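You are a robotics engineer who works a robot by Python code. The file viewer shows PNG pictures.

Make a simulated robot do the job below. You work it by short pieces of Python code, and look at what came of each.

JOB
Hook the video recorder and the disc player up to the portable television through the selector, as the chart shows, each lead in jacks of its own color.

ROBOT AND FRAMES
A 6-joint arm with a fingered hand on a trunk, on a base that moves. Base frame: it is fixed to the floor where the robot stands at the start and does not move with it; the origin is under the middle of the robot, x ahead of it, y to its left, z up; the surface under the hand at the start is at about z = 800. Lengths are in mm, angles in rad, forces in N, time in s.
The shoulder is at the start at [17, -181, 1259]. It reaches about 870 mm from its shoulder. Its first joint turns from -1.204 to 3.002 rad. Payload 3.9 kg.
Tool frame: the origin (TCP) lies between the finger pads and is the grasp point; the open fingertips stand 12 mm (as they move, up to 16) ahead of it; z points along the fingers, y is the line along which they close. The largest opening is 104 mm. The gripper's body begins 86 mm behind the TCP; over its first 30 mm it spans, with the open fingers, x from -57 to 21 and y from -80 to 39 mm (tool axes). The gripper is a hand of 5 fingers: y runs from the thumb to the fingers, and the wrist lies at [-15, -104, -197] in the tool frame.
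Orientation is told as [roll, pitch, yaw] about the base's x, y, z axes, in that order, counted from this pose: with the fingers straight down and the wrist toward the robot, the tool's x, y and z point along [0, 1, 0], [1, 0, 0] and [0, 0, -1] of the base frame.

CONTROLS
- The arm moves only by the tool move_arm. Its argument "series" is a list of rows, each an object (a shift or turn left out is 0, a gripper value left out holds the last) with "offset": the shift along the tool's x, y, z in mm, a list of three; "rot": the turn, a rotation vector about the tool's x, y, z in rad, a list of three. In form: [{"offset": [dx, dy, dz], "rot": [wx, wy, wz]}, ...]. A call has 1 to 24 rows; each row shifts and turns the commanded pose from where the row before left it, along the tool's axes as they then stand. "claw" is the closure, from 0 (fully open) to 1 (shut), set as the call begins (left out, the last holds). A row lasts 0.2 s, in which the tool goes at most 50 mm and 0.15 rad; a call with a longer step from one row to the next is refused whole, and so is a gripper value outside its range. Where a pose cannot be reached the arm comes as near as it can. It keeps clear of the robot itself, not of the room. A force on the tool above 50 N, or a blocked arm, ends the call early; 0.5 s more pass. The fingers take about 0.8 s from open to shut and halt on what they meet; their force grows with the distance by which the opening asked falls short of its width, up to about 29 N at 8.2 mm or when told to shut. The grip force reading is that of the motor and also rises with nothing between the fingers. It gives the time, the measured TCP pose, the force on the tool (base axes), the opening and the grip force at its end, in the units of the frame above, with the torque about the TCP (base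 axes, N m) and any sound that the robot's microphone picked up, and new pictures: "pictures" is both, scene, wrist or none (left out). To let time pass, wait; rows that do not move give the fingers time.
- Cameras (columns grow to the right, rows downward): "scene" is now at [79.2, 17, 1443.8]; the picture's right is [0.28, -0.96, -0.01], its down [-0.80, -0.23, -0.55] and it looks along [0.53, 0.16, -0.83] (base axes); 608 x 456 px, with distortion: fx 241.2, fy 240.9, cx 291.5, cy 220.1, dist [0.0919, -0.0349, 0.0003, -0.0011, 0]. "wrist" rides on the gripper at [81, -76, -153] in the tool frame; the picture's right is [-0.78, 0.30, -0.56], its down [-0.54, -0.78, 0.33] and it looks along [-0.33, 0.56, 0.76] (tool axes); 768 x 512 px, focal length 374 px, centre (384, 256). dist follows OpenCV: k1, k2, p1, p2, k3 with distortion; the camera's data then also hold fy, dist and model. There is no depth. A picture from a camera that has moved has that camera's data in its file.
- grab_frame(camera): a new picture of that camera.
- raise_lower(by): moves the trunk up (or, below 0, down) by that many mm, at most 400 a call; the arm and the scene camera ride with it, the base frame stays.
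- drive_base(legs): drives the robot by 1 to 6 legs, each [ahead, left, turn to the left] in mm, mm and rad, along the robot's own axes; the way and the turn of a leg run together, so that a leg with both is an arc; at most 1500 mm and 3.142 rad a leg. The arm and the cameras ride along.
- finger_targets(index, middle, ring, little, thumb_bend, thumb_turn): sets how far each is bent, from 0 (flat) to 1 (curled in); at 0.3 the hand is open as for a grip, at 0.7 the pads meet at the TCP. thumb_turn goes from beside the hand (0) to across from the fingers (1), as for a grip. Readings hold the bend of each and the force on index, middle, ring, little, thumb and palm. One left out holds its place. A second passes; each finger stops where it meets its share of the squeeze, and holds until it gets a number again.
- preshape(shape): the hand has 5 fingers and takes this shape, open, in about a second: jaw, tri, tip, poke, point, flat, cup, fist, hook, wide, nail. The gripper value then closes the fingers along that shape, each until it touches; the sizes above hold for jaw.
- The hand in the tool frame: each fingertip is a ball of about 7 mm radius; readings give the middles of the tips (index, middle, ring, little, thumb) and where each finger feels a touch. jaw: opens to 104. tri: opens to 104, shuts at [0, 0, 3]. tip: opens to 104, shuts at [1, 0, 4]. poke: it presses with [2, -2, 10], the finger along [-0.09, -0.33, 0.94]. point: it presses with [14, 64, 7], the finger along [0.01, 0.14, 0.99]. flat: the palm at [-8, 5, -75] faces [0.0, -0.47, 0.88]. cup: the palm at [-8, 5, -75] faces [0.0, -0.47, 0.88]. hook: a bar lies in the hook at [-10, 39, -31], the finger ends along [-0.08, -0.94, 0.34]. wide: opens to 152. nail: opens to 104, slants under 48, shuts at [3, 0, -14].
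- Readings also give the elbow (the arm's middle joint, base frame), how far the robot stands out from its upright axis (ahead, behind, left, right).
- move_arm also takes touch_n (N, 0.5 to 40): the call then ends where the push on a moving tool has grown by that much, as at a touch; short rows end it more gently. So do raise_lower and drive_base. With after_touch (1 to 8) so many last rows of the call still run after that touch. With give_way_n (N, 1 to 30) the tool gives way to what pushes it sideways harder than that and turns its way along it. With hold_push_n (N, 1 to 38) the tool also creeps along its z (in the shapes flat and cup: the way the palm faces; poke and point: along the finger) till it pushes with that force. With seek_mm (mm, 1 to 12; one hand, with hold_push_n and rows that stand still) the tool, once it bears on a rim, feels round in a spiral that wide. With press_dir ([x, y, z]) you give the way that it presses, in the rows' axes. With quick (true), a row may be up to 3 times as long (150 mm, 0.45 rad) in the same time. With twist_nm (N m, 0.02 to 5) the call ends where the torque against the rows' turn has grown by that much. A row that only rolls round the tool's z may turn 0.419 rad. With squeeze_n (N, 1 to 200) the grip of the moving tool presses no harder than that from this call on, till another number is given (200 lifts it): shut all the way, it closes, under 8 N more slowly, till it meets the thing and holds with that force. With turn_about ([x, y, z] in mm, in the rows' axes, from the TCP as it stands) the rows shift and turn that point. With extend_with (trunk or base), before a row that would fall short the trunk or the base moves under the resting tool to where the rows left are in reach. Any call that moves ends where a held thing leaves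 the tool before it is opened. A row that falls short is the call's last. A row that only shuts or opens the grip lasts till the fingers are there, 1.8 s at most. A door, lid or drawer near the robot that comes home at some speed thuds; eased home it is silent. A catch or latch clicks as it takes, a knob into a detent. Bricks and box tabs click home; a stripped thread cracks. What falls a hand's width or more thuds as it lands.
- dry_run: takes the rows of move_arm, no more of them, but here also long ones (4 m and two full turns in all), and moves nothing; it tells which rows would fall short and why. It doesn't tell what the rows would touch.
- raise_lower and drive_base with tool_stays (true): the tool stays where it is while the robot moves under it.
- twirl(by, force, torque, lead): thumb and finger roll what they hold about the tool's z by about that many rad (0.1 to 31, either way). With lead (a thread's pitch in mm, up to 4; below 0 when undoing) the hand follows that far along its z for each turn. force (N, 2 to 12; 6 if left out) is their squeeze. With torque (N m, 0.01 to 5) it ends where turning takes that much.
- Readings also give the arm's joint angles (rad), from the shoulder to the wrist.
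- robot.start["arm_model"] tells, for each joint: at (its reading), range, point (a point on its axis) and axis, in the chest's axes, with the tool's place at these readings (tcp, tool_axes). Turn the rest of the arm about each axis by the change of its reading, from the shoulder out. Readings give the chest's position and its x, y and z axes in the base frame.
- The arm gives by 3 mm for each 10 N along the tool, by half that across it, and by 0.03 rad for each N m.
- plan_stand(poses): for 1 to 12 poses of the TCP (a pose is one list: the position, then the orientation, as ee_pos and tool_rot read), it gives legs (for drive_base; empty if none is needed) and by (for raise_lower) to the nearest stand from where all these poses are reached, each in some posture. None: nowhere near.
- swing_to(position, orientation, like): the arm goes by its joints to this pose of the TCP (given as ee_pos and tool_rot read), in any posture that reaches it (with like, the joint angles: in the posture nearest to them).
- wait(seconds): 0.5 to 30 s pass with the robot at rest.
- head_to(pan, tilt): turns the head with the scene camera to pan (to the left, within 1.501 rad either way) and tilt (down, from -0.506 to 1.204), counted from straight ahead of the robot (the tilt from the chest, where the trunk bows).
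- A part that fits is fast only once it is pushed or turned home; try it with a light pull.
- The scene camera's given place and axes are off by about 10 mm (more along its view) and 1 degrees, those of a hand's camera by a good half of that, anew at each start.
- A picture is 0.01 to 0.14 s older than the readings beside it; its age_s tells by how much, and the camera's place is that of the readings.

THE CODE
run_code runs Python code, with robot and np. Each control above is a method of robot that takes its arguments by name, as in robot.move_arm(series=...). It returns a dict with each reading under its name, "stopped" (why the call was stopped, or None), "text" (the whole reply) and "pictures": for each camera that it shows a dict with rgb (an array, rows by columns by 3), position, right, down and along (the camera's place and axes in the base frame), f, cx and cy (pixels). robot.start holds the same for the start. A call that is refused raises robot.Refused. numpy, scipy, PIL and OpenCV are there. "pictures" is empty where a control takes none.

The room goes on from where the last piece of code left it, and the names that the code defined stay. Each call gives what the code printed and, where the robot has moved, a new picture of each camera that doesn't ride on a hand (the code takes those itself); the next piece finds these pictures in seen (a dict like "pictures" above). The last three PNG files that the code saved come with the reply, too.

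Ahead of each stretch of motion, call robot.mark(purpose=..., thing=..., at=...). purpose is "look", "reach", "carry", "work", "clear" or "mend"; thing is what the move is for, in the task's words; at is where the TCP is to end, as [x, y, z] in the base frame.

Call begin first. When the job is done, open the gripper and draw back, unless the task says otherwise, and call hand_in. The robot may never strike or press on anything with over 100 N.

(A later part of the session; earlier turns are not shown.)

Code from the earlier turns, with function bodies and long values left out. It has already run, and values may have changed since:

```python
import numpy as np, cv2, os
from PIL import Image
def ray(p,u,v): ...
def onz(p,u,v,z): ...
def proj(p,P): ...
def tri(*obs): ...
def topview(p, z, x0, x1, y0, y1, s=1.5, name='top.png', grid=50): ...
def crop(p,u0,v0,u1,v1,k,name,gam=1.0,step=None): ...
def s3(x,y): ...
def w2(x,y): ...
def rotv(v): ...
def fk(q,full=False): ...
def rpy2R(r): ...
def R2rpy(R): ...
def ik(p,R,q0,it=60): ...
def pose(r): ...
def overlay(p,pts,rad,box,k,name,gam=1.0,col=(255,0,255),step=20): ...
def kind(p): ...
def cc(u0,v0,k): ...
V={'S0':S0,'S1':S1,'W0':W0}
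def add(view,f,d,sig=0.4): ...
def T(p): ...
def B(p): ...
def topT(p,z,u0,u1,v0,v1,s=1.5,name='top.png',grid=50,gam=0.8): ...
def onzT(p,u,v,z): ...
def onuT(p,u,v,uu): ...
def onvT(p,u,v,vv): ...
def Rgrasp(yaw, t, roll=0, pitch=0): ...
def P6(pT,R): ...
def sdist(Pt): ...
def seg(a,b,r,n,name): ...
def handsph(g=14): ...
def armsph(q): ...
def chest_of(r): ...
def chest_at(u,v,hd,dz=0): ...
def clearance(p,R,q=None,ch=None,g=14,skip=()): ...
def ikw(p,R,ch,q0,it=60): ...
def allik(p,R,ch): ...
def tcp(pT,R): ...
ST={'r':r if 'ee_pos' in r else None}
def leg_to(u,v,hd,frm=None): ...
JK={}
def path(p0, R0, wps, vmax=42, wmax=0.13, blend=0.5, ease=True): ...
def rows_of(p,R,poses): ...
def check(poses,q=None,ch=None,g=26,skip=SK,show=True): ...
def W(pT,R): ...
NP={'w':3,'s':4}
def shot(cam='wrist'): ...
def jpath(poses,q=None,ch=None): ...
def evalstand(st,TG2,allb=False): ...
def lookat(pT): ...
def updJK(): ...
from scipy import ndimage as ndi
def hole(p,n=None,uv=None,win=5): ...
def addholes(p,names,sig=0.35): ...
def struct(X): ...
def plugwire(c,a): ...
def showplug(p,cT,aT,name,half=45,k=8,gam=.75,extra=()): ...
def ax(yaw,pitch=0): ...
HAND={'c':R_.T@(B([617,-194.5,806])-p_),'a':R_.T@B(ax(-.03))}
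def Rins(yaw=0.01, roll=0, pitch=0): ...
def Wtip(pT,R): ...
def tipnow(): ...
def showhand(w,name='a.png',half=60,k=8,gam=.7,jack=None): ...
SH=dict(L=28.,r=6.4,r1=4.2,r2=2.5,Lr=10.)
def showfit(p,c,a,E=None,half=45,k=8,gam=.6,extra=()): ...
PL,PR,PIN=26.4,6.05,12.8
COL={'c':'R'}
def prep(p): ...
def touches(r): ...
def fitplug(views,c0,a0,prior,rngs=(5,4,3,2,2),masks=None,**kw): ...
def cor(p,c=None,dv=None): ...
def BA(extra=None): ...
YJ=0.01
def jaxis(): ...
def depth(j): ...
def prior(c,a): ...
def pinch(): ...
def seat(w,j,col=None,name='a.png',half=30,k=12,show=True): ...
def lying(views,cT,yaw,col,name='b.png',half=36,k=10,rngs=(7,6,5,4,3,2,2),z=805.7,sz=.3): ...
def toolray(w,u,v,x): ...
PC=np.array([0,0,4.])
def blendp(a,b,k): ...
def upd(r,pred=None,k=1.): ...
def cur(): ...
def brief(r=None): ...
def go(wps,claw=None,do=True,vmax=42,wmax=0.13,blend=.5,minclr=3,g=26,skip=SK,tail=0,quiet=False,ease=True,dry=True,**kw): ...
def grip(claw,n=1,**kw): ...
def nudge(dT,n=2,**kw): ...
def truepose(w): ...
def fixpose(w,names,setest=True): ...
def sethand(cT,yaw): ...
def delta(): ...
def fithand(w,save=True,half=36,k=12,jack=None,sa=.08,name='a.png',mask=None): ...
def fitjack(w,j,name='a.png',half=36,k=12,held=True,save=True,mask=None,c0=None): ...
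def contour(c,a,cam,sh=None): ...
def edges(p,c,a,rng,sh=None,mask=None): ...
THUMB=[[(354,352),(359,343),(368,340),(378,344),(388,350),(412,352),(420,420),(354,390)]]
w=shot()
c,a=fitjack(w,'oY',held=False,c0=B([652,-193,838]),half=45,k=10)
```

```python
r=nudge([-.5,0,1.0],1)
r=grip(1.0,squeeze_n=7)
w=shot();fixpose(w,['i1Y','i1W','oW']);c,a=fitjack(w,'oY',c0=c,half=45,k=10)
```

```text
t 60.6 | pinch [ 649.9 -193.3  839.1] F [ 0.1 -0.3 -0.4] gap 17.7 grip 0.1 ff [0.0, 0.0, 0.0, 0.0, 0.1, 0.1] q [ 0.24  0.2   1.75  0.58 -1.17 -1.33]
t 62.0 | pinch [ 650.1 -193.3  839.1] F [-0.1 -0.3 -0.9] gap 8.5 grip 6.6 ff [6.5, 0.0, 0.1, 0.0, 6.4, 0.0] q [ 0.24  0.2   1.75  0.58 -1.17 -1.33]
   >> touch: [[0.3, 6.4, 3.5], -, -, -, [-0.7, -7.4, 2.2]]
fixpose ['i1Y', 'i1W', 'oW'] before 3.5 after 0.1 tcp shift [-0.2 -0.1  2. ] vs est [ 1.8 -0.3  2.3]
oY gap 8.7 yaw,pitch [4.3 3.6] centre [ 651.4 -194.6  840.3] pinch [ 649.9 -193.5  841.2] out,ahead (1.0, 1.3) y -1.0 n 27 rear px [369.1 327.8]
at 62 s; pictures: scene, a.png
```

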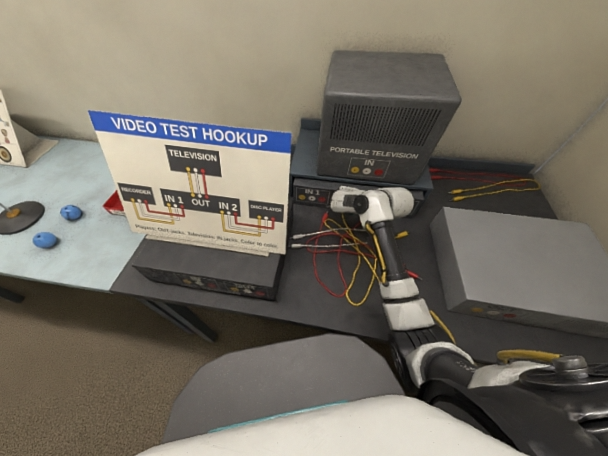

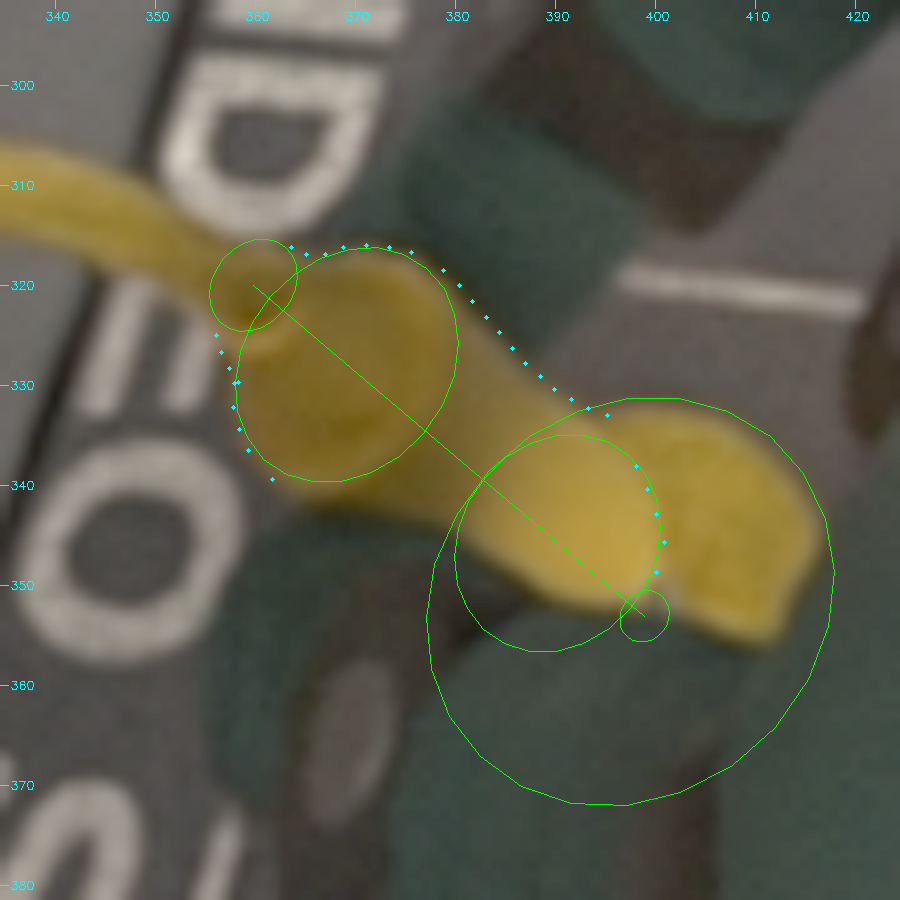

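```python
robot.mark(purpose='work',thing='yellow plug, press home in selector OUT',at=(cur()[0]+B([9,1,1.5])).tolist())
r=nudge(3*jaxis()+[0,1.3,1.6],2,claw=1.0,squeeze_n=12)
for i in range(5):
    r=nudge(3*jaxis(),n=2)
    if min(r['finger forces'][0],r['finger forces'][4])<3 or T(r['force'])[0]<-8.5: break
w=shot();fixpose(w,['i1Y','i1W','oW']);c,a=fitjack(w,'oY',half=45,k=10)
```

```text
t 62.7 | pinch [ 649.9 -192.5  840.3] F [-4.1 -1.3 -0.8] gap 8.0 grip 12.1 ff [11.5, 0.0, 0.1, 0.0, 12.3, 0.1] q [ 0.25  0.2   1.74  0.57 -1.18 -1.33]
   >> touch: [[0.6, 5.1, 3.2], -, -, -, [1.1, -7.1, 2.5]]
t 63.5 | pinch [ 652.2 -192.3  840.4] F [-3.9 -1.7 -0.5] gap 8.0 grip 11.9 ff [11.8, 0.0, 0.1, 0.1, 12.2, 0.0] q [ 0.25  0.2   1.73  0.58 -1.18 -1.33]
   >> touch: [[0.8, 5.3, 2.9], -, -, -, [1.1, -7.2, 2.8]]
t 64.0 | pinch [ 653.9 -191.4  839.7] F [-6.5 -0.2  0.4] gap 8.0 grip 11.9 ff [12.0, 0.0, 0.0, 0.0, 12.4, 0.1] q [ 0.26  0.2   1.72  0.58 -1.18 -1.34]
   >> touch: [[1.0, 5.4, 2.4], -, -, -, [2.2, -7.1, 1.9]]
t 64.9 | pinch [ 656.  -191.9  840.2] F [-10.4   0.3  -0.3] gap 8.1 grip 12.2 ff [13.5, 0.0, 0.0, 0.1, 12.3, 0.0] q [ 0.27  0.2   1.71  0.59 -1.17 -1.34]
   >> touch: [[2.0, 5.0, 3.3], -, -, -, [2.0, -7.2, 1.7]]
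fixpose ['i1Y', 'i1W', 'oW'] before 4.7 after 0.2 tcp shift [ 0.7  2.  -2.1] vs est [-4.8  2.1 -4.2]
oY gap 1.9 yaw,pitch [-1.6  5.2] centre [ 658.2 -192.1  840.1] pinch [ 656.7 -189.9  838.1] out,ahead (-1.8, 1.7) y -2.1 n 24 rear px [365.8 324.9]
at 65 s; pictures: scene, a.png
```

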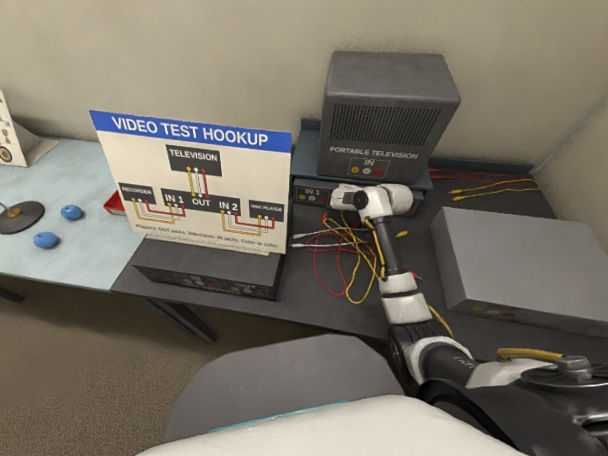

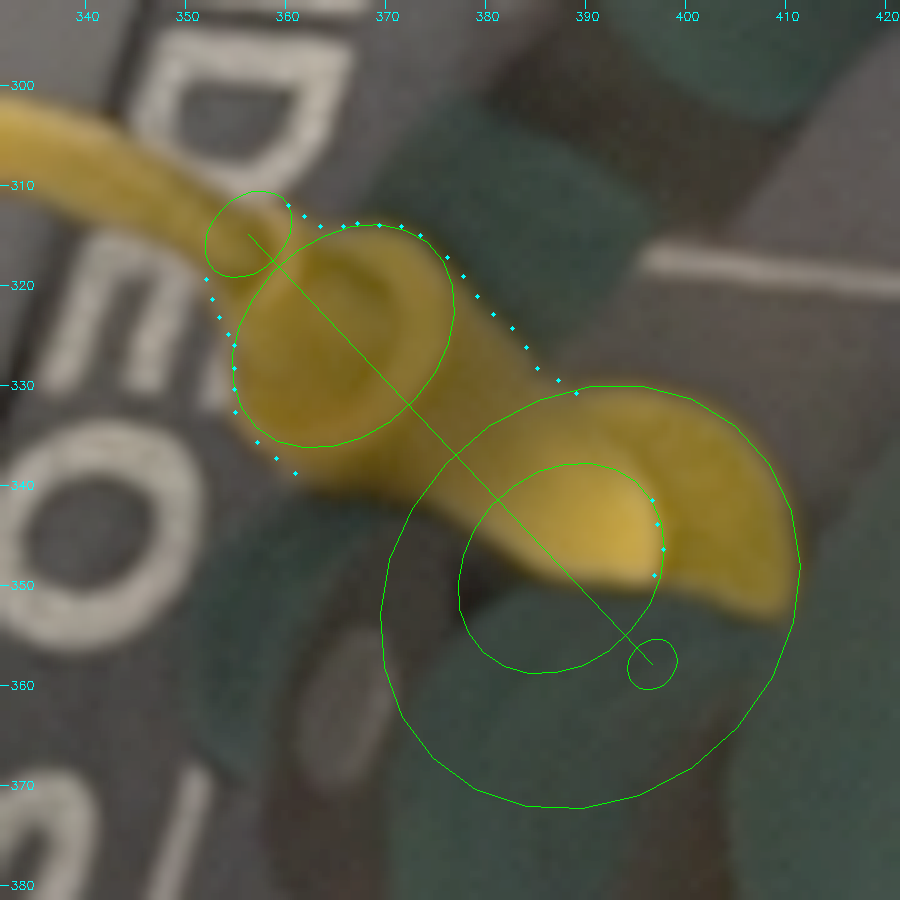

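```python
r=nudge(1.5*jaxis()+[0,-.5,2.0],2)
w=shot();fixpose(w,['i1Y','i1W','oW']);c,a=fitjack(w,'oY',half=45,k=10)
```

```text
t 65.6 | pinch [ 657.2 -191.7  840.6] F [-11.1   0.8  -1.5] gap 7.4 grip 12.4 ff [12.5, 0.0, 0.0, 0.1, 11.6, 0.1] q [ 0.27  0.2   1.71  0.59 -1.18 -1.34]
   >> touch: [[3.0, 5.5, 4.2], -, -, -, [1.6, -7.0, 2.4]]
fixpose ['i1Y', 'i1W', 'oW'] before 1.5 after 0.2 tcp shift [-0.4  0.5 -0.4] vs est [-2.4 -0.4 -0.7]
oY gap 1.6 yaw,pitch [1.1 2.5] centre [ 658.3 -193.   841. ] pinch [ 656.7 -191.2  840.3] out,ahead (-0.6, 1.6) y -1.6 n 25 rear px [365.2 324.7]
at 66 s; pictures: scene, a.png
```

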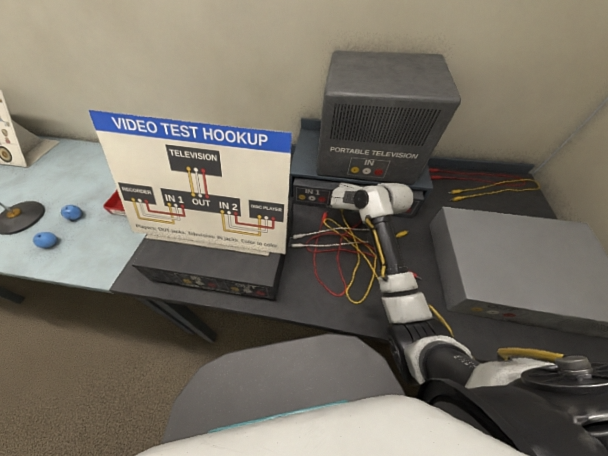

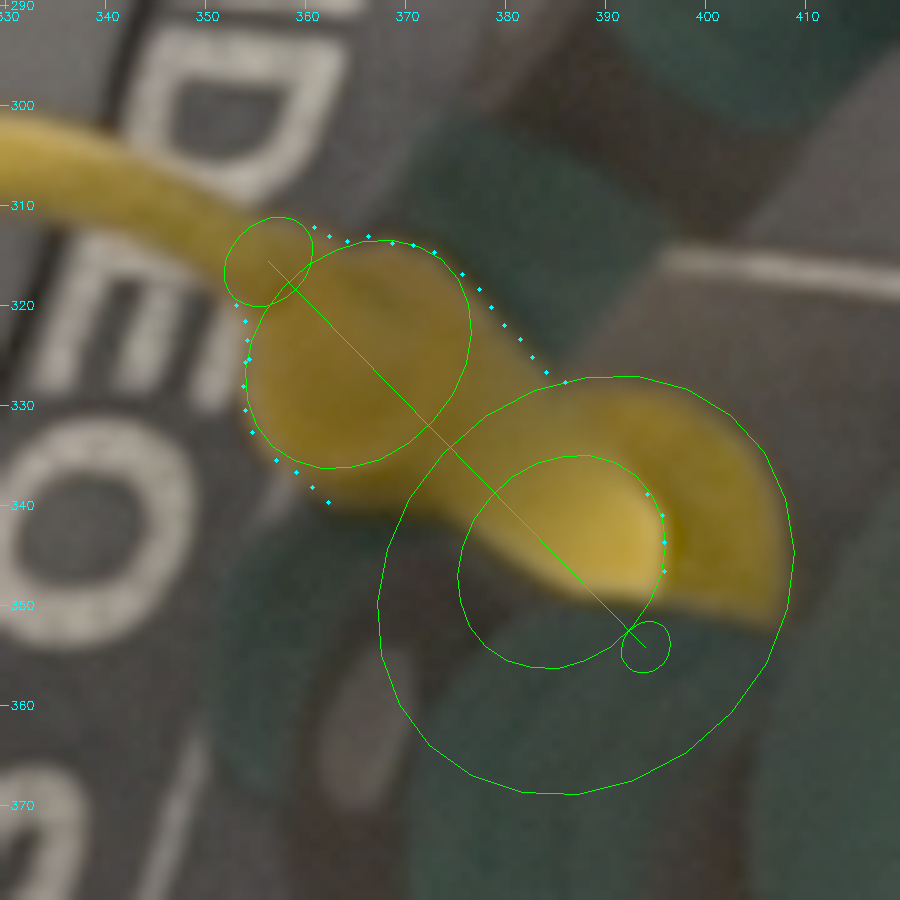

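```python
r=nudge(1.0*jaxis()+[0,0.5,1.8],2)
w=shot();fixpose(w,['i1Y','i1W','oW']);c,a=fitjack(w,'oY',half=45,k=10)
```

```text
t 66.7 | pinch [ 659.1 -191.4  842.1] F [-9.3  0.1 -2. ] gap 7.2 grip 11.6 ff [11.9, 0.1, 0.0, 0.1, 11.7, 0.0] q [ 0.28  0.2   1.7   0.59 -1.18 -1.34]
   >> touch: [[2.0, 4.5, 4.1], -, -, -, [1.5, -6.9, 1.9]]
fixpose ['i1Y', 'i1W', 'oW'] before 3.0 after 0.2 tcp shift [ 0.3  1.1 -1.2] vs est [ 1.2  0.3 -1.3]
oY gap -1.1 yaw,pitch [-0.7  1.1] centre [ 661.  -192.2  841.5] pinch [ 659.4 -190.3  840.9] out,ahead (-0.6, 1.7) y -1.8 n 24 rear px [365.5 324.6]
at 67 s; pictures: scene, a.png
```

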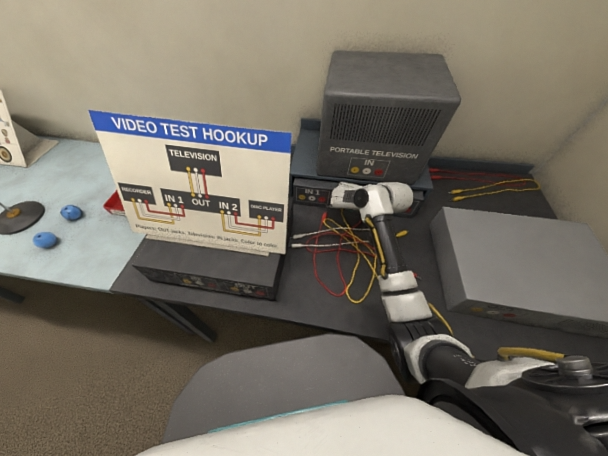

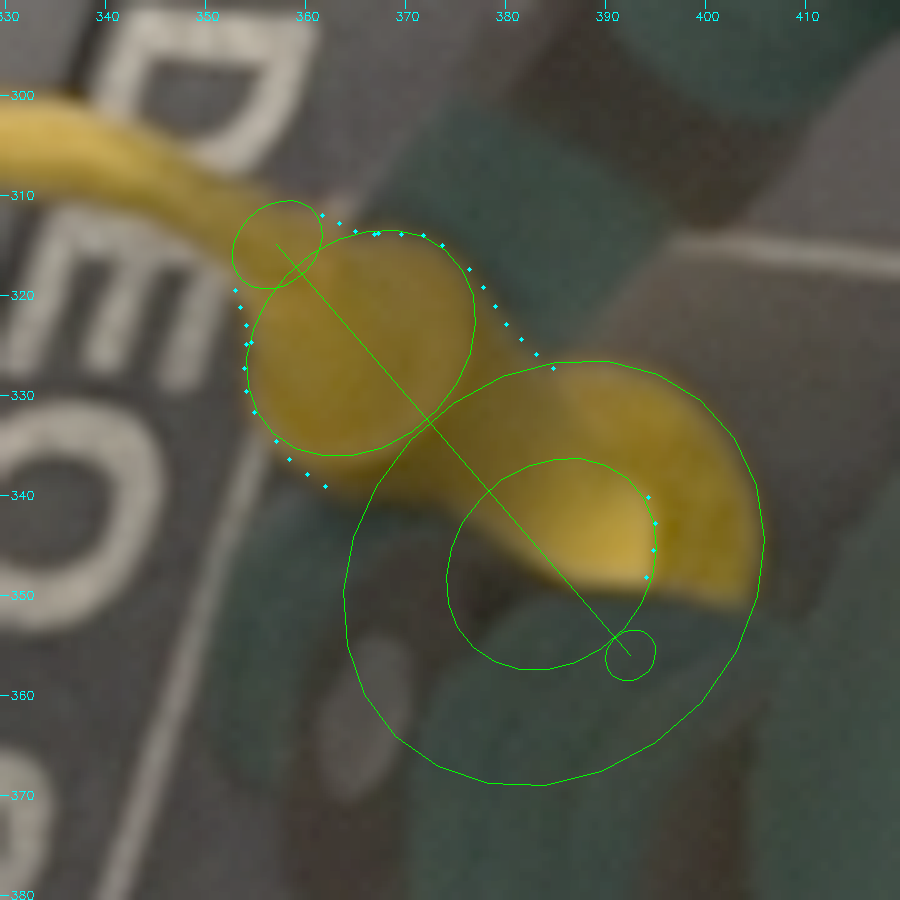

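```python
r=nudge(2.5*jaxis()+[0,-.5,0.3],2)
w=shot();fixpose(w,['i1Y','i1W','oW']);c,a=fitjack(w,'oY',half=45,k=10)
crop(w,280,380,420,512,8,'b.png',gam=.7,step=10);
```

```text
t 67.5 | pinch [ 662.  -192.2  842.2] F [-11.3   0.6  -2.4] gap 6.7 grip 11.9 ff [13.2, 0.0, 0.0, 0.0, 12.2, 0.0] q [ 0.28  0.21  1.69  0.6  -1.18 -1.34]
   >> touch: [[2.3, 6.4, 3.9], -, -, -, [1.2, -5.8, 1.6]]
fixpose ['i1Y', 'i1W', 'oW'] before 2.0 after 0.3 tcp shift [-0.7  0.6  0.5] vs est [-0.3 -0.9  1.3]
oY gap -2.0 yaw,pitch [0.5 1.4] centre [ 661.9 -192.9  841.5] pinch [ 661.3 -191.7  842.8] out,ahead (1.3, 0.6) y -1.2 n 23 rear px [365.2 323.8]
at 68 s; pictures: scene, a.png, b.png
```

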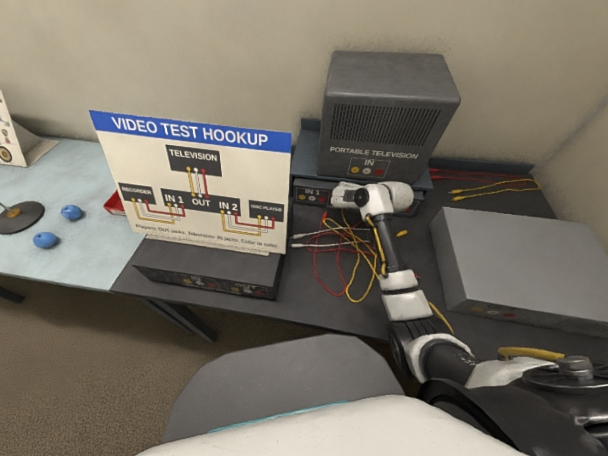

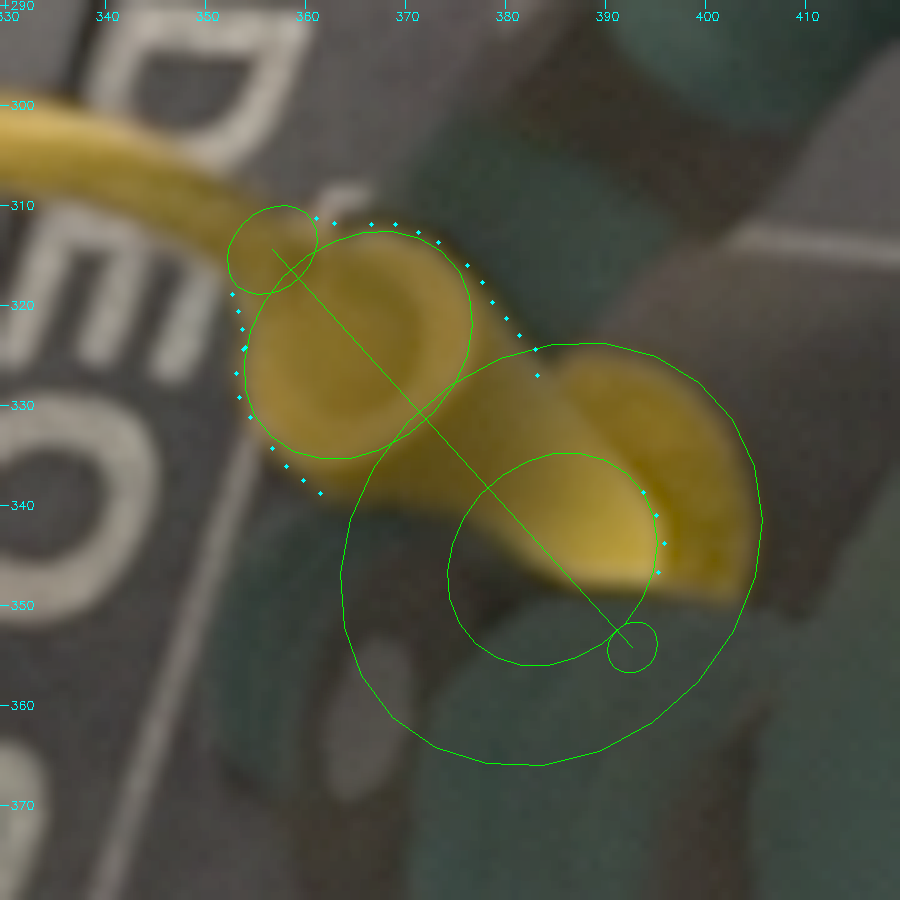

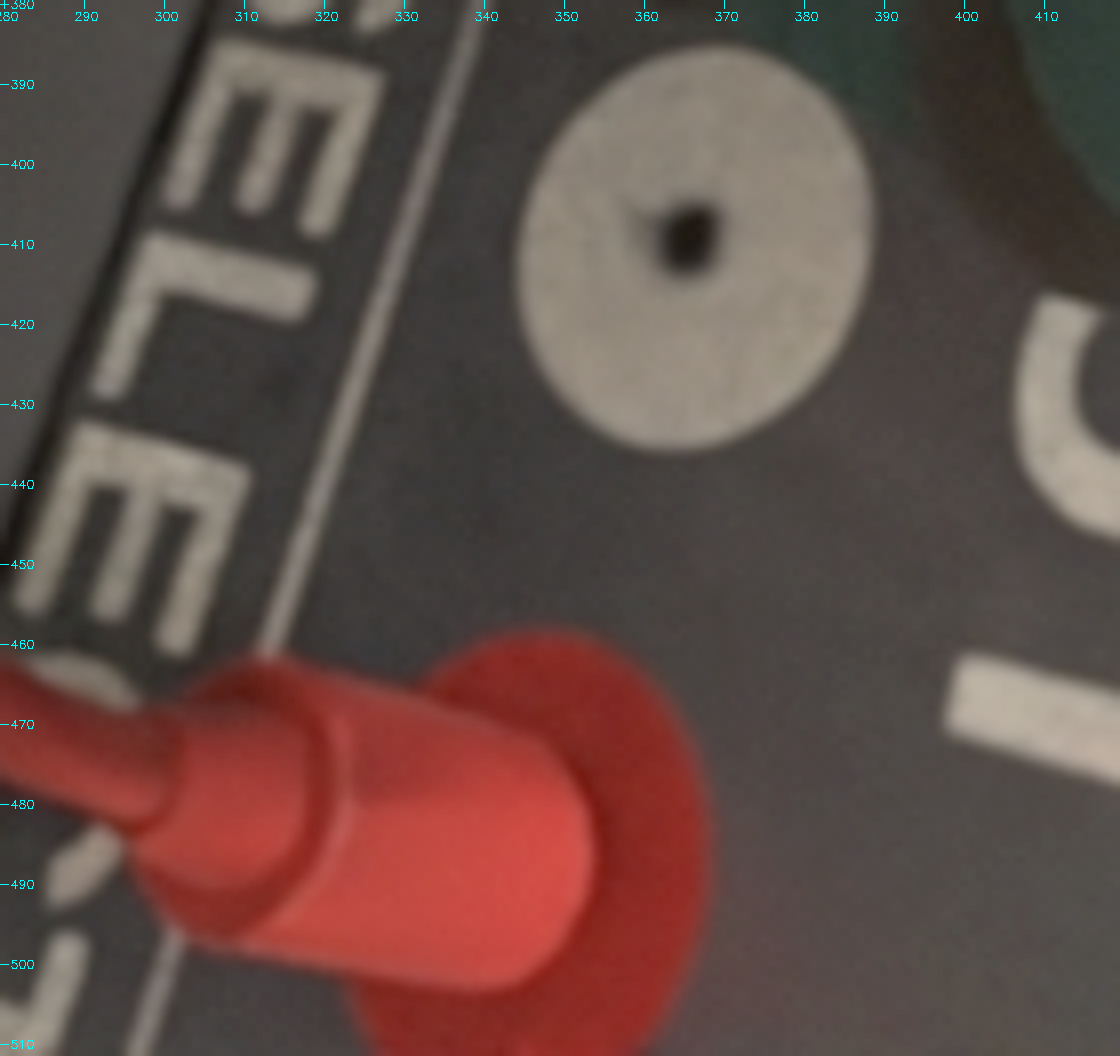

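```python
r=nudge(2.2*jaxis()+[0,0,-0.5],2)
w=shot();fixpose(w,['i1Y','i1W','oW']);c,a=fitjack(w,'oY',half=45,k=10)
```

```text
t 68.1 | pinch [ 662.2 -192.   842.2] F [-12.8   0.1  -1.9] gap 6.6 grip 11.5 ff [13.2, 0.0, 0.1, 0.0, 12.4, 0.0] q [ 0.29  0.21  1.69  0.6  -1.18 -1.34]
   >> touch: [[2.4, 5.8, 4.2], -, -, -, [1.7, -6.2, 2.2]]
fixpose ['i1Y', 'i1W', 'oW'] before 2.4 after 0.3 tcp shift [-0.3  1.1  0.2] vs est [-1.6  0.6  0.5]
oY gap -1.5 yaw,pitch [0.2 1. ] centre [ 661.4 -192.5  841.6] pinch [ 661.9 -190.9  842.5] out,ahead (0.9, -0.5) y -1.6 n 25 rear px [365.  323.4]
at 68 s; pictures: scene, a.png
```

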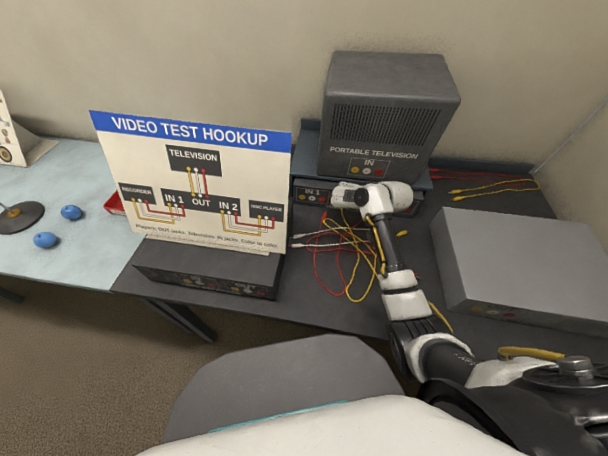

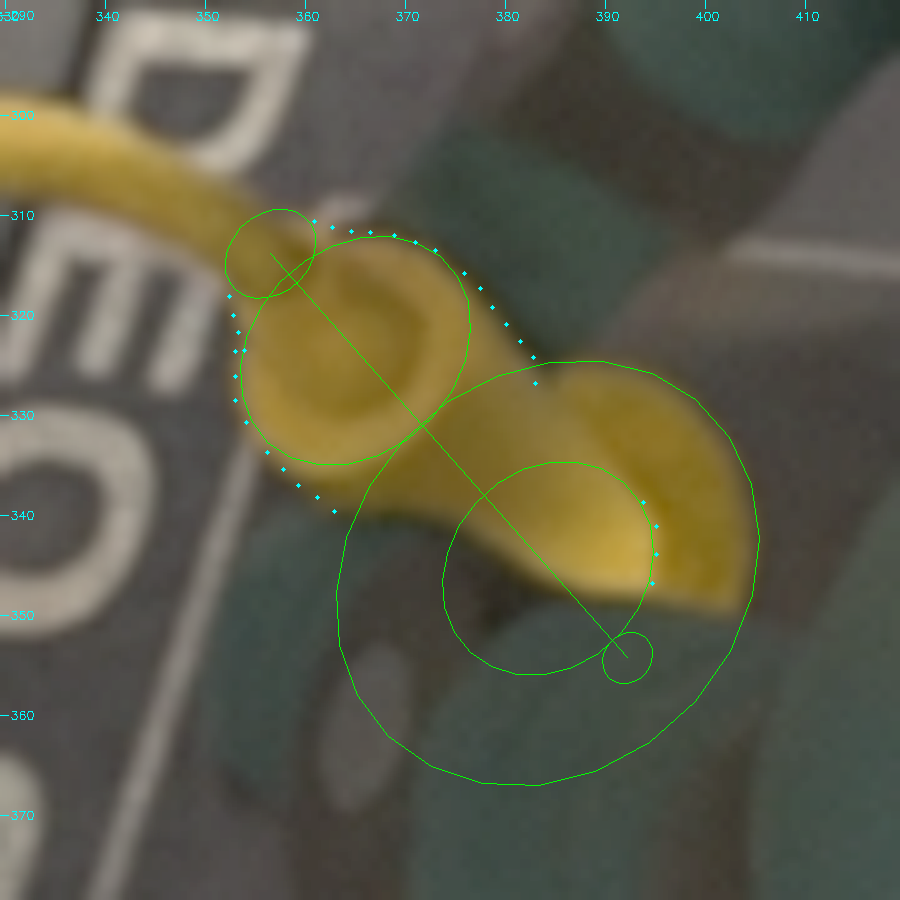

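```python
HOME=12.4
robot.mark(purpose='work',thing='yellow plug, light pull',at=(cur()[0]-B([3,0,0])).tolist())
r=nudge(-11*jaxis(),3)
assert T(r['force'])[0]>1.5
ST['est']=pose(r)
robot.mark(purpose='clear',thing='yellow plug in selector OUT',at=(cur()[0]+B([-12,0,30])).tolist())
r=grip(0.79)
p_,R_=cur();Rg=Rgrasp(YJ,138)
tg=W(JK['oR']-(HOME+3+4)*jaxis()+[0,0,0.3],Rg)
robot.mark(purpose='mend',thing='red plug in selector OUT, 3 mm short',at=tg[0].tolist())
r=go([(p_+B([-10,0,32]),R_),(tg[0]+B([-8,0,32]),Rg),tg],vmax=20,minclr=0,tail=1)
w=shot();fixpose(w,['i1Y','i1W','i1R','i2Y']);c,a=fitjack(w,'oR',held=False,c0=B(JK['oR']-15.5*jaxis()),half=45,k=10)
```

```text
t 69.0 | pinch [ 658.2 -194.1  841.3] F [ 2.2  0.3 -2.7] gap 5.7 grip 11.6 ff [10.7, 0.0, 0.0, 0.1, 10.8, 0.0] q [ 0.26  0.21  1.72  0.59 -1.17 -1.33]
   >> touch: [[2.3, 6.3, 4.5], -, -, -, [0.5, -6.3, 2.5]]
t 70.3 | pinch [ 657.4 -192.6  843.8] F [-0.5  0.4 -0.4] gap 22.9 grip 0.1 ff [0.0, 0.0, 0.1, 0.1, 0.1, 0.0] q [ 0.26  0.21  1.72  0.59 -1.18 -1.33]
rows 8 ik err 0.0 jump 0.08 q end [ 0.13  0.47  0.    1.76  0.89 -0.99 -1.46] [(8.0, 'curl', 'sel', 0), (30.0, 'curl', 'shelf', 0), (33.0, 'curl', 'tv', 0)]
t 72.4 | pinch [ 653.6 -260.7  844.3] F [-0.5 -0.6 -0.7] gap 22.9 grip 0.0 ff [0.0, 0.0, 0.0, 0.1, 0.1, 0.1] q [ 0.12  0.46  1.79  0.86 -1.   -1.44]
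fixpose ['i1Y', 'i1W', 'i1R', 'i2Y'] before 2.1 after 0.5 tcp shift [-0.8 -0.2  1.2] vs est [-1.5 -0.3  2.1]
oR gap 2.2 yaw,pitch [1.4 1. ] centre [ 658.3 -260.8  841.7] pinch [ 652.7 -260.9  845.5] out,ahead (3.9, 5.5) y 0.1 n 37 rear px [367.2 326. ]
at 72 s; pictures: scene, a.png
```

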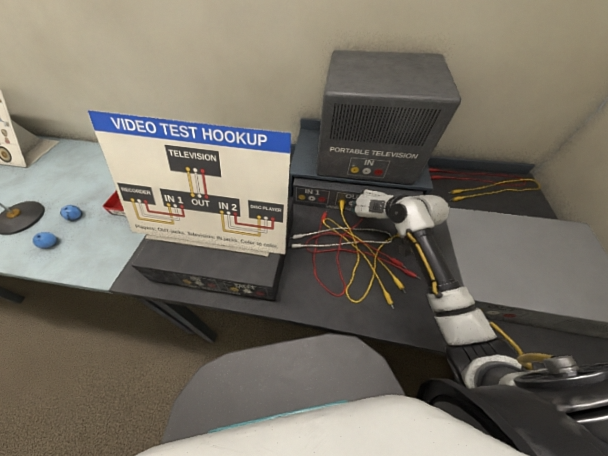

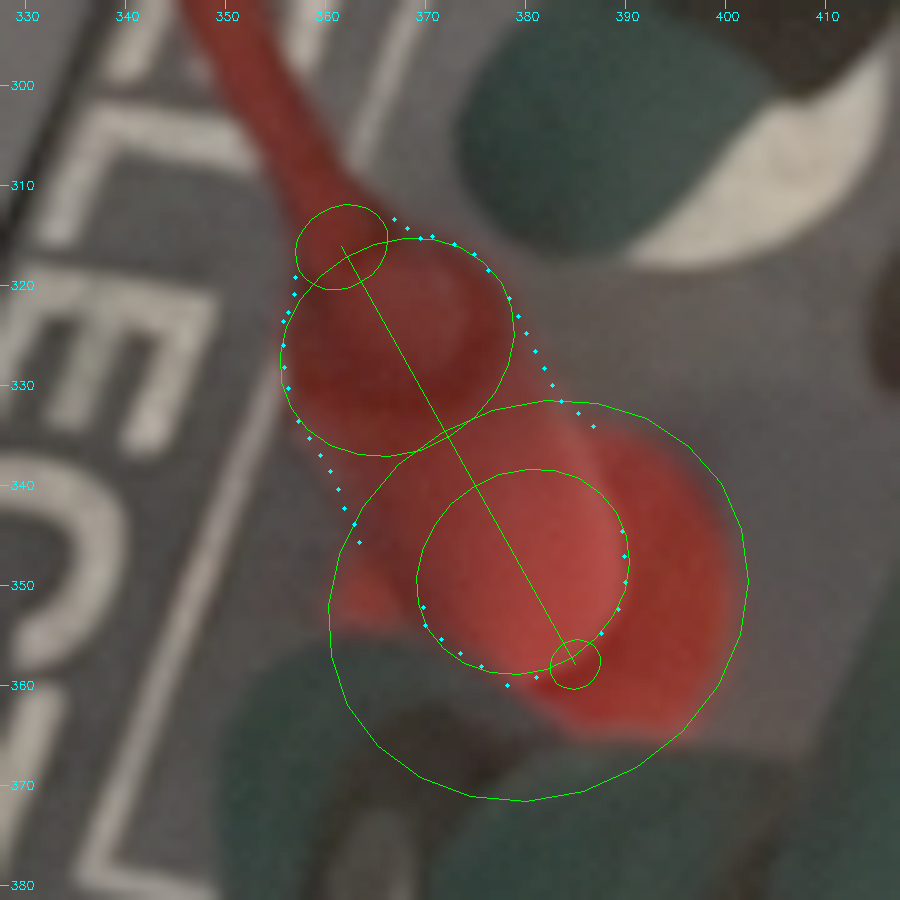

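```python
def dimg(w,c,a,y0=-1.0):
    # offset of the plug's axis from the pinch, with the depth taken from centring between the fingers
    p,R=truepose(w);o=R.T@(cor(w)['position']-p);ct=R.T@(c-p);at=R.T@a
    m=ct+at*((PC-ct)@at);s=(y0-o[1])/(m[1]-o[1]);ct=o+(ct-o)*s
    n=np.array([at[2],0,-at[0]])*(1 if at[0]<0 else -1);n/=np.linalg.norm(n);d=ct-PC
    return round(float(d@n),1),round(float(d@at),1)
keep=dict(HAND)
for k in range(7,NP['w']):
    v=V['W%d'%k];rr=v['r'];pz=T(pose(rr)[0]+pose(rr)[1]@PC)
    if pz[0]<640 and k!=7: continue
    j='oR' if pz[1]<-230 else 'oY';held=rr['finger forces'][4]>2
    if k in(8,9,11): continue
    print('W%d'%k,'held' if held else 'open',rr['finger forces'][0],T(rr['force']).round(1)[0],end=' ')
    p,R=truepose(v)
    if k==7:
        COL['c']='R';HAND.update(c=np.array([-.9,-1,8.]),a=np.array([-.76,0,.65]));fithand(v,name=None);c,a=p+R@HAND['c'],R@HAND['a']
    else:
        c0=p+R@(np.array([-1.5,-1,5.5]) if held else np.array([-3,0,6.]))
        c,a=fitjack(v,j,name=None,held=held,c0=c0,save=False)
    print('      dimg',dimg(v,c,a))
HAND.update(keep)
```

```text
W7 held 11.0 0.4 in hand c [-2.1 -0.7 10.8] a [-0.747  0.015  0.665] out,ahead (3.7, 6.1) | yaw,pitch deg [1.2 0.1] tip shift [ 2.8  0.7 -1.8] n 32 rear px [362.2 324. ] 
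      dimg (3.5, 5.7)
W10 open 0.1 -0.9 oR gap 4.7 yaw,pitch [-2.4  7.6] centre [ 656.1 -259.8  839.3] pinch [ 650.2 -260.1  834.7] out,ahead (-3.7, 6.4) y 0.2 n 38 rear px [380. 322.]
      dimg (-5.4, 3.2)
W12 open 0.0 0.3 oR gap 6.5 yaw,pitch [0.  4.5] centre [ 654.2 -260.7  839.9] pinch [ 653.4 -262.   838.5] out,ahead (-1.4, 0.9) y 1.4 n 36 rear px [373.9 319. ]
      dimg (-3.7, -4.1)
W13 held 7.3 -0.3 oR gap 4.1 yaw,pitch [-1.2  7.7] centre [ 656.7 -259.9  839.4] pinch [ 654.8 -258.8  839.4] out,ahead (0.2, 1.9) y -1.2 n 25 rear px [368.5 323.3]
      dimg (0.4, 2.2)
W14 held 11.3 -5.5 oR gap 3.2 yaw,pitch [2.9 0.7] centre [ 657.4 -261.4  841.3] pinch [ 654.9 -259.7  842.3] out,ahead (1.0, 2.4) y -1.6 n 30 rear px [365.6 322.3]
      dimg (1.8, 4.0)
W15 held 11.8 -9.7 oR gap 1.8 yaw,pitch [0.7 2.5] centre [ 658.8 -260.6  840.9] pinch [ 661.2 -259.4  841.1] out,ahead (0.1, -2.4) y -1.2 n 30 rear px [364. 320.]
      dimg (0.3, -2.0)
W16 held 9.9 3.4 oR gap 1.6 yaw,pitch [1.3 0.5] centre [ 659.  -260.8  841.6] pinch [ 659.4 -259.9  842.1] out,ahead (0.5, -0.4) y -1.0 n 27 rear px [367.1 322.2]
      dimg (0.5, -0.5)
W24 held 4.4 -1.3 oY gap 9.4 yaw,pitch [1.2 1.5] centre [ 650.5 -193.1  841.3] pinch [ 647.1 -191.7  844.6] out,ahead (3.4, 3.3) y -1.1 n 28 rear px [362.8 327.8]
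      dimg (3.9, 4.2)
W25 held 10.5 -5.8 oY gap 4.9 yaw,pitch [-1.8 10.3] centre [ 655.4 -192.   838.4] pinch [ 649.6 -189.7  841.7] out,ahead (4.3, 5.1) y -1.9 n 27 rear px [359.9 326.9]
      dimg (6.0, 7.4)
W26 open 0.1 -0.7 oY gap 9.6 yaw,pitch [4.7 4.1] centre [ 650.5 -194.9  840. ] pinch [ 648.3 -193.7  837.9] out,ahead (-1.9, 2.3) y -1.1 n 35 rear px [369.3 327.7]
      dimg (-1.4, 3.4)
W27 held 6.5 -0.1 oY gap 8.5 yaw,pitch [4.2 3.8] centre [ 651.6 -194.5  840.2] pinch [ 649.9 -193.5  841.2] out,ahead (1.1, 1.5) y -0.9 n 27 rear px [369.  327.8]
      dimg (1.3, 1.8)
W28 held 13.5 -10.4 oY gap 1.6 yaw,pitch [-1.9  5.6] centre [ 658.4 -192.1  840. ] pinch [ 656.7 -189.9  838.1] out,ahead (-1.7, 2.0) y -2.0 n 24 rear px [365.7 325. ]
      dimg (-0.2, 4.3)
W29 held 12.5 -11.1 oY gap 1.4 yaw,pitch [0.9 2.5] centre [ 658.6 -192.9  840.9] pinch [ 656.7 -191.2  840.3] out,ahead (-0.6, 1.8) y -1.6 n 25 rear px [365.3 324.8]
      dimg (0.4, 3.5)
W30 held 11.9 -9.3 oY gap -1.2 yaw,pitch [-0.8  1.2] centre [ 661.1 -192.2  841.5] pinch [ 659.4 -190.3  840.9] out,ahead (-0.5, 1.8) y -1.8 n 24 rear px [365.5 324.6]
      dimg (0.5, 3.7)
W31 held 13.2 -11.3 oY gap -2.1 yaw,pitch [0.6 1.2] centre [ 662.  -192.9  841.5] pinch [ 661.3 -191.7  842.8] out,ahead (1.3, 0.7) y -1.2 n 23 rear px [365.3 323.9]
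      dimg (1.6, 1.1)
W32 held 13.2 -12.8 oY gap -1.7 yaw,pitch [-0.1  1.1] centre [ 661.6 -192.4  841.5] pinch [ 661.9 -190.9  842.5] out,ahead (0.9, -0.3) y -1.6 n 25 rear px [365.  323.4]
      dimg (1.6, 0.8)
W33 open 0.0 -0.5 oR gap 2.7 yaw,pitch [1.9 0.8] centre [ 657.9 -261.   841.8] pinch [ 652.7 -260.9  845.5] out,ahead (3.7, 5.1) y -0.1 n 36 rear px [367.2 326.2]
      dimg (3.0, 3.3)
at 72 s; pictures: none, as the robot has not moved
```

```python
def rowsT(ds,**kw):
    p,R=cur();r=robot.move_arm(series=[{'offset':(R.T@B(d)).tolist()} for d in ds],**kw);upd(r,(p+B(np.sum(ds,0)),R) if not r['stopped'] else None,0.);brief();return r
def held(r=None):
    f=(r or ST['r'])['finger forces'];return min(f[0],f[4])>2.5
def press(j,c,extra=10.5):
    # level the plug and push it to the stop; the arm gives about 1.4 N/mm
    J=JK[j];ja=jaxis();cT=T(c);s=(J-cT)@ja;off=(J-s*ja)-cT;gap=s-HOME
    tot=gap+extra;n=max(3,int(np.ceil(tot/3)))
    ds=[ja*tot/n+(off/2 if i<2 else 0) for i in range(n)]+[np.array([0,0,1.2]),np.array([0,0,-1.2])]
    print('press',round(gap,1),off.round(1));ST['pushed']=tot
    return rowsT(ds,claw=1.0,squeeze_n=12.5)
r=nudge([0.5,0,-2.6],1)
r=grip(1.0,squeeze_n=7)
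w=shot();fixpose(w,['i1Y','i1W','i1R','i2Y']);c,a=fitjack(w,'oR',c0=c,name='b.png');d=dimg(w,c,a);print(d)
assert held() and -2<d[0]<2.3
r=press('oR',c)
w=shot();fixpose(w,['i1Y','i1W','i1R','i2Y']);c,a=fitjack(w,'oR',c0=B(JK['oR']-13*jaxis()));print(dimg(w,c,a))
```

```text
t 73.0 | pinch [ 654.5 -259.5  841.3] F [-1.3  0.3 -0.7] gap 22.9 grip 0.1 ff [0.1, 0.0, 0.0, 0.1, 0.0, 0.0] q [ 0.12  0.46  1.78  0.86 -1.   -1.45]
t 74.3 | pinch [ 654.5 -259.6  841.2] F [0.6 0.8 1.6] gap 7.8 grip 7.2 ff [6.0, 0.0, 0.0, 0.1, 5.8, 0.0] q [ 0.12  0.46  1.78  0.86 -1.   -1.45]
   >> touch: [[0.7, 6.1, 3.5], -, -, -, [1.5, -6.2, 2.7]]
fixpose ['i1Y', 'i1W', 'i1R', 'i2Y'] before 1.8 after 0.5 tcp shift [-0.6 -0.2  1.1] vs est [0.2 0.8 0.1]
oR gap 2.1 yaw,pitch [-0.2  2. ] centre [ 658.5 -260.4  841.2] pinch [ 653.9 -259.8  842.3] out,ahead (1.3, 4.5) y -0.6 n 26 rear px [370.6 324.7]
(0.8, 3.5)
press 3.7 [ 0.  -0.1  0.8]
t 76.0 | pinch [ 662.  -259.5  843.1] F [-12.2  -0.3   1.6] gap 9.0 grip 12.9 ff [13.2, 0.0, 0.1, 0.1, 13.2, 0.1] q [ 0.16  0.45  1.74  0.88 -1.01 -1.47]
   >> touch: [[2.9, 5.8, 4.0], -, -, -, [2.6, -6.1, 3.3]]
   >> heard: snap
fixpose ['i1Y', 'i1W', 'i1R', 'i2Y'] before 1.4 after 0.1 tcp shift [-0.6 -0.4  0.9] vs est [-6.6  0.1  0.9]
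oR gap -1.5 yaw,pitch [1.1 0.7] centre [ 662.1 -260.6  841.6] pinch [ 661.5 -259.9  844. ] out,ahead (2.4, 0.6) y -0.7 n 26 rear px [367.  321.9]
(2.2, 0.0)
at 76 s; pictures: scene, b.png, a.png
```

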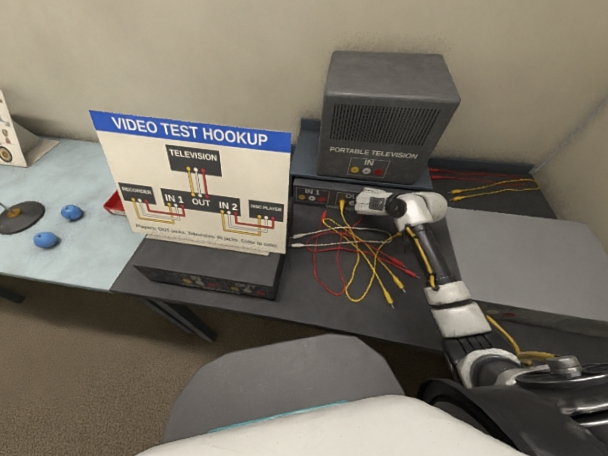

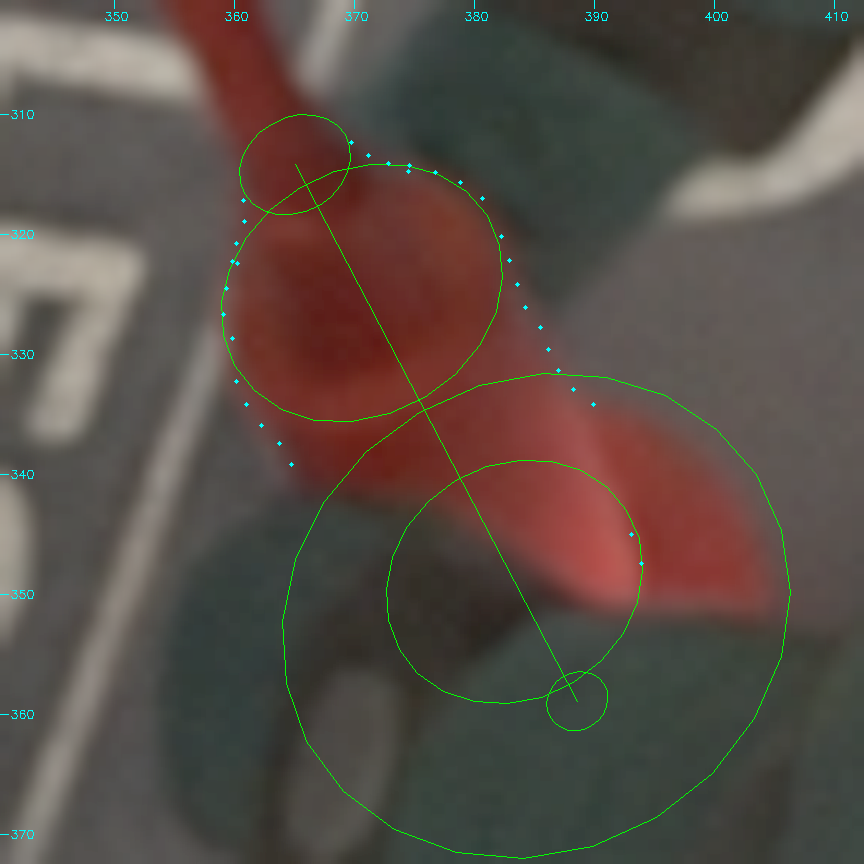

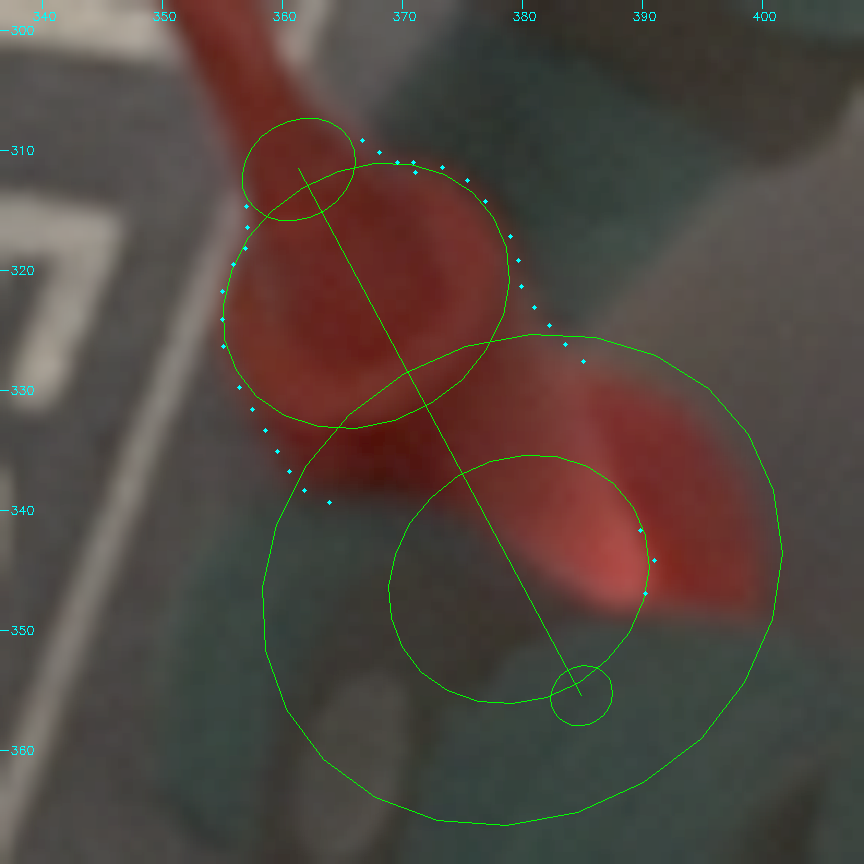

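```python
def shot(cam='wrist'):
    g_=robot.grab_frame(camera=cam);p=g_['pictures'][cam];k=cam[0];n=k.upper()+str(NP[k]);NP[k]+=1;p['r']=ST['r'];p['name']=n;V[n]=p
    if 'heard' in g_['text']: print('  >> (picture)',g_['text'])
    return p
def pull_release(thing,want=3.5):
    f=-T(ST['r']['force'])@jaxis();d=(f+want)/1.4
    robot.mark(purpose='work',thing=thing+', light pull',at=(pose(ST['r'])[0]-B(2*jaxis())).tolist())
    r=nudge(-d*jaxis(),3);f=T(r['force'])@jaxis();print('PULL',round(f,1))
    assert f>1.5 and held()
    ST['est']=pose(r)
    robot.mark(purpose='clear',thing=thing,at=(cur()[0]+B([-20,0,40])).tolist())
    return grip(0.8)
r=pull_release('red plug in selector OUT')
s=shot('scene');topT(s,806,280,700,-500,0,3,'b.png');
```

```text
t 76.9 | pinch [ 659.5 -259.5  841.6] F [3.2 0.  0.7] gap 8.5 grip 12.4 ff [11.6, 0.0, 0.0, 0.1, 11.1, 0.0] q [ 0.14  0.46  1.76  0.87 -1.   -1.46]
   >> touch: [[2.4, 6.0, 3.7], -, -, -, [0.9, -5.5, 2.9]]
PULL 3.2
t 78.3 | pinch [ 655.2 -261.2  843. ] F [0.9 0.1 0. ] gap 19.9 grip 0.0 ff [0.0, 0.0, 0.0, 0.1, 0.0, 0.0] q [ 0.13  0.46  1.77  0.87 -1.   -1.46]
at 78 s; pictures: scene, b.png
```

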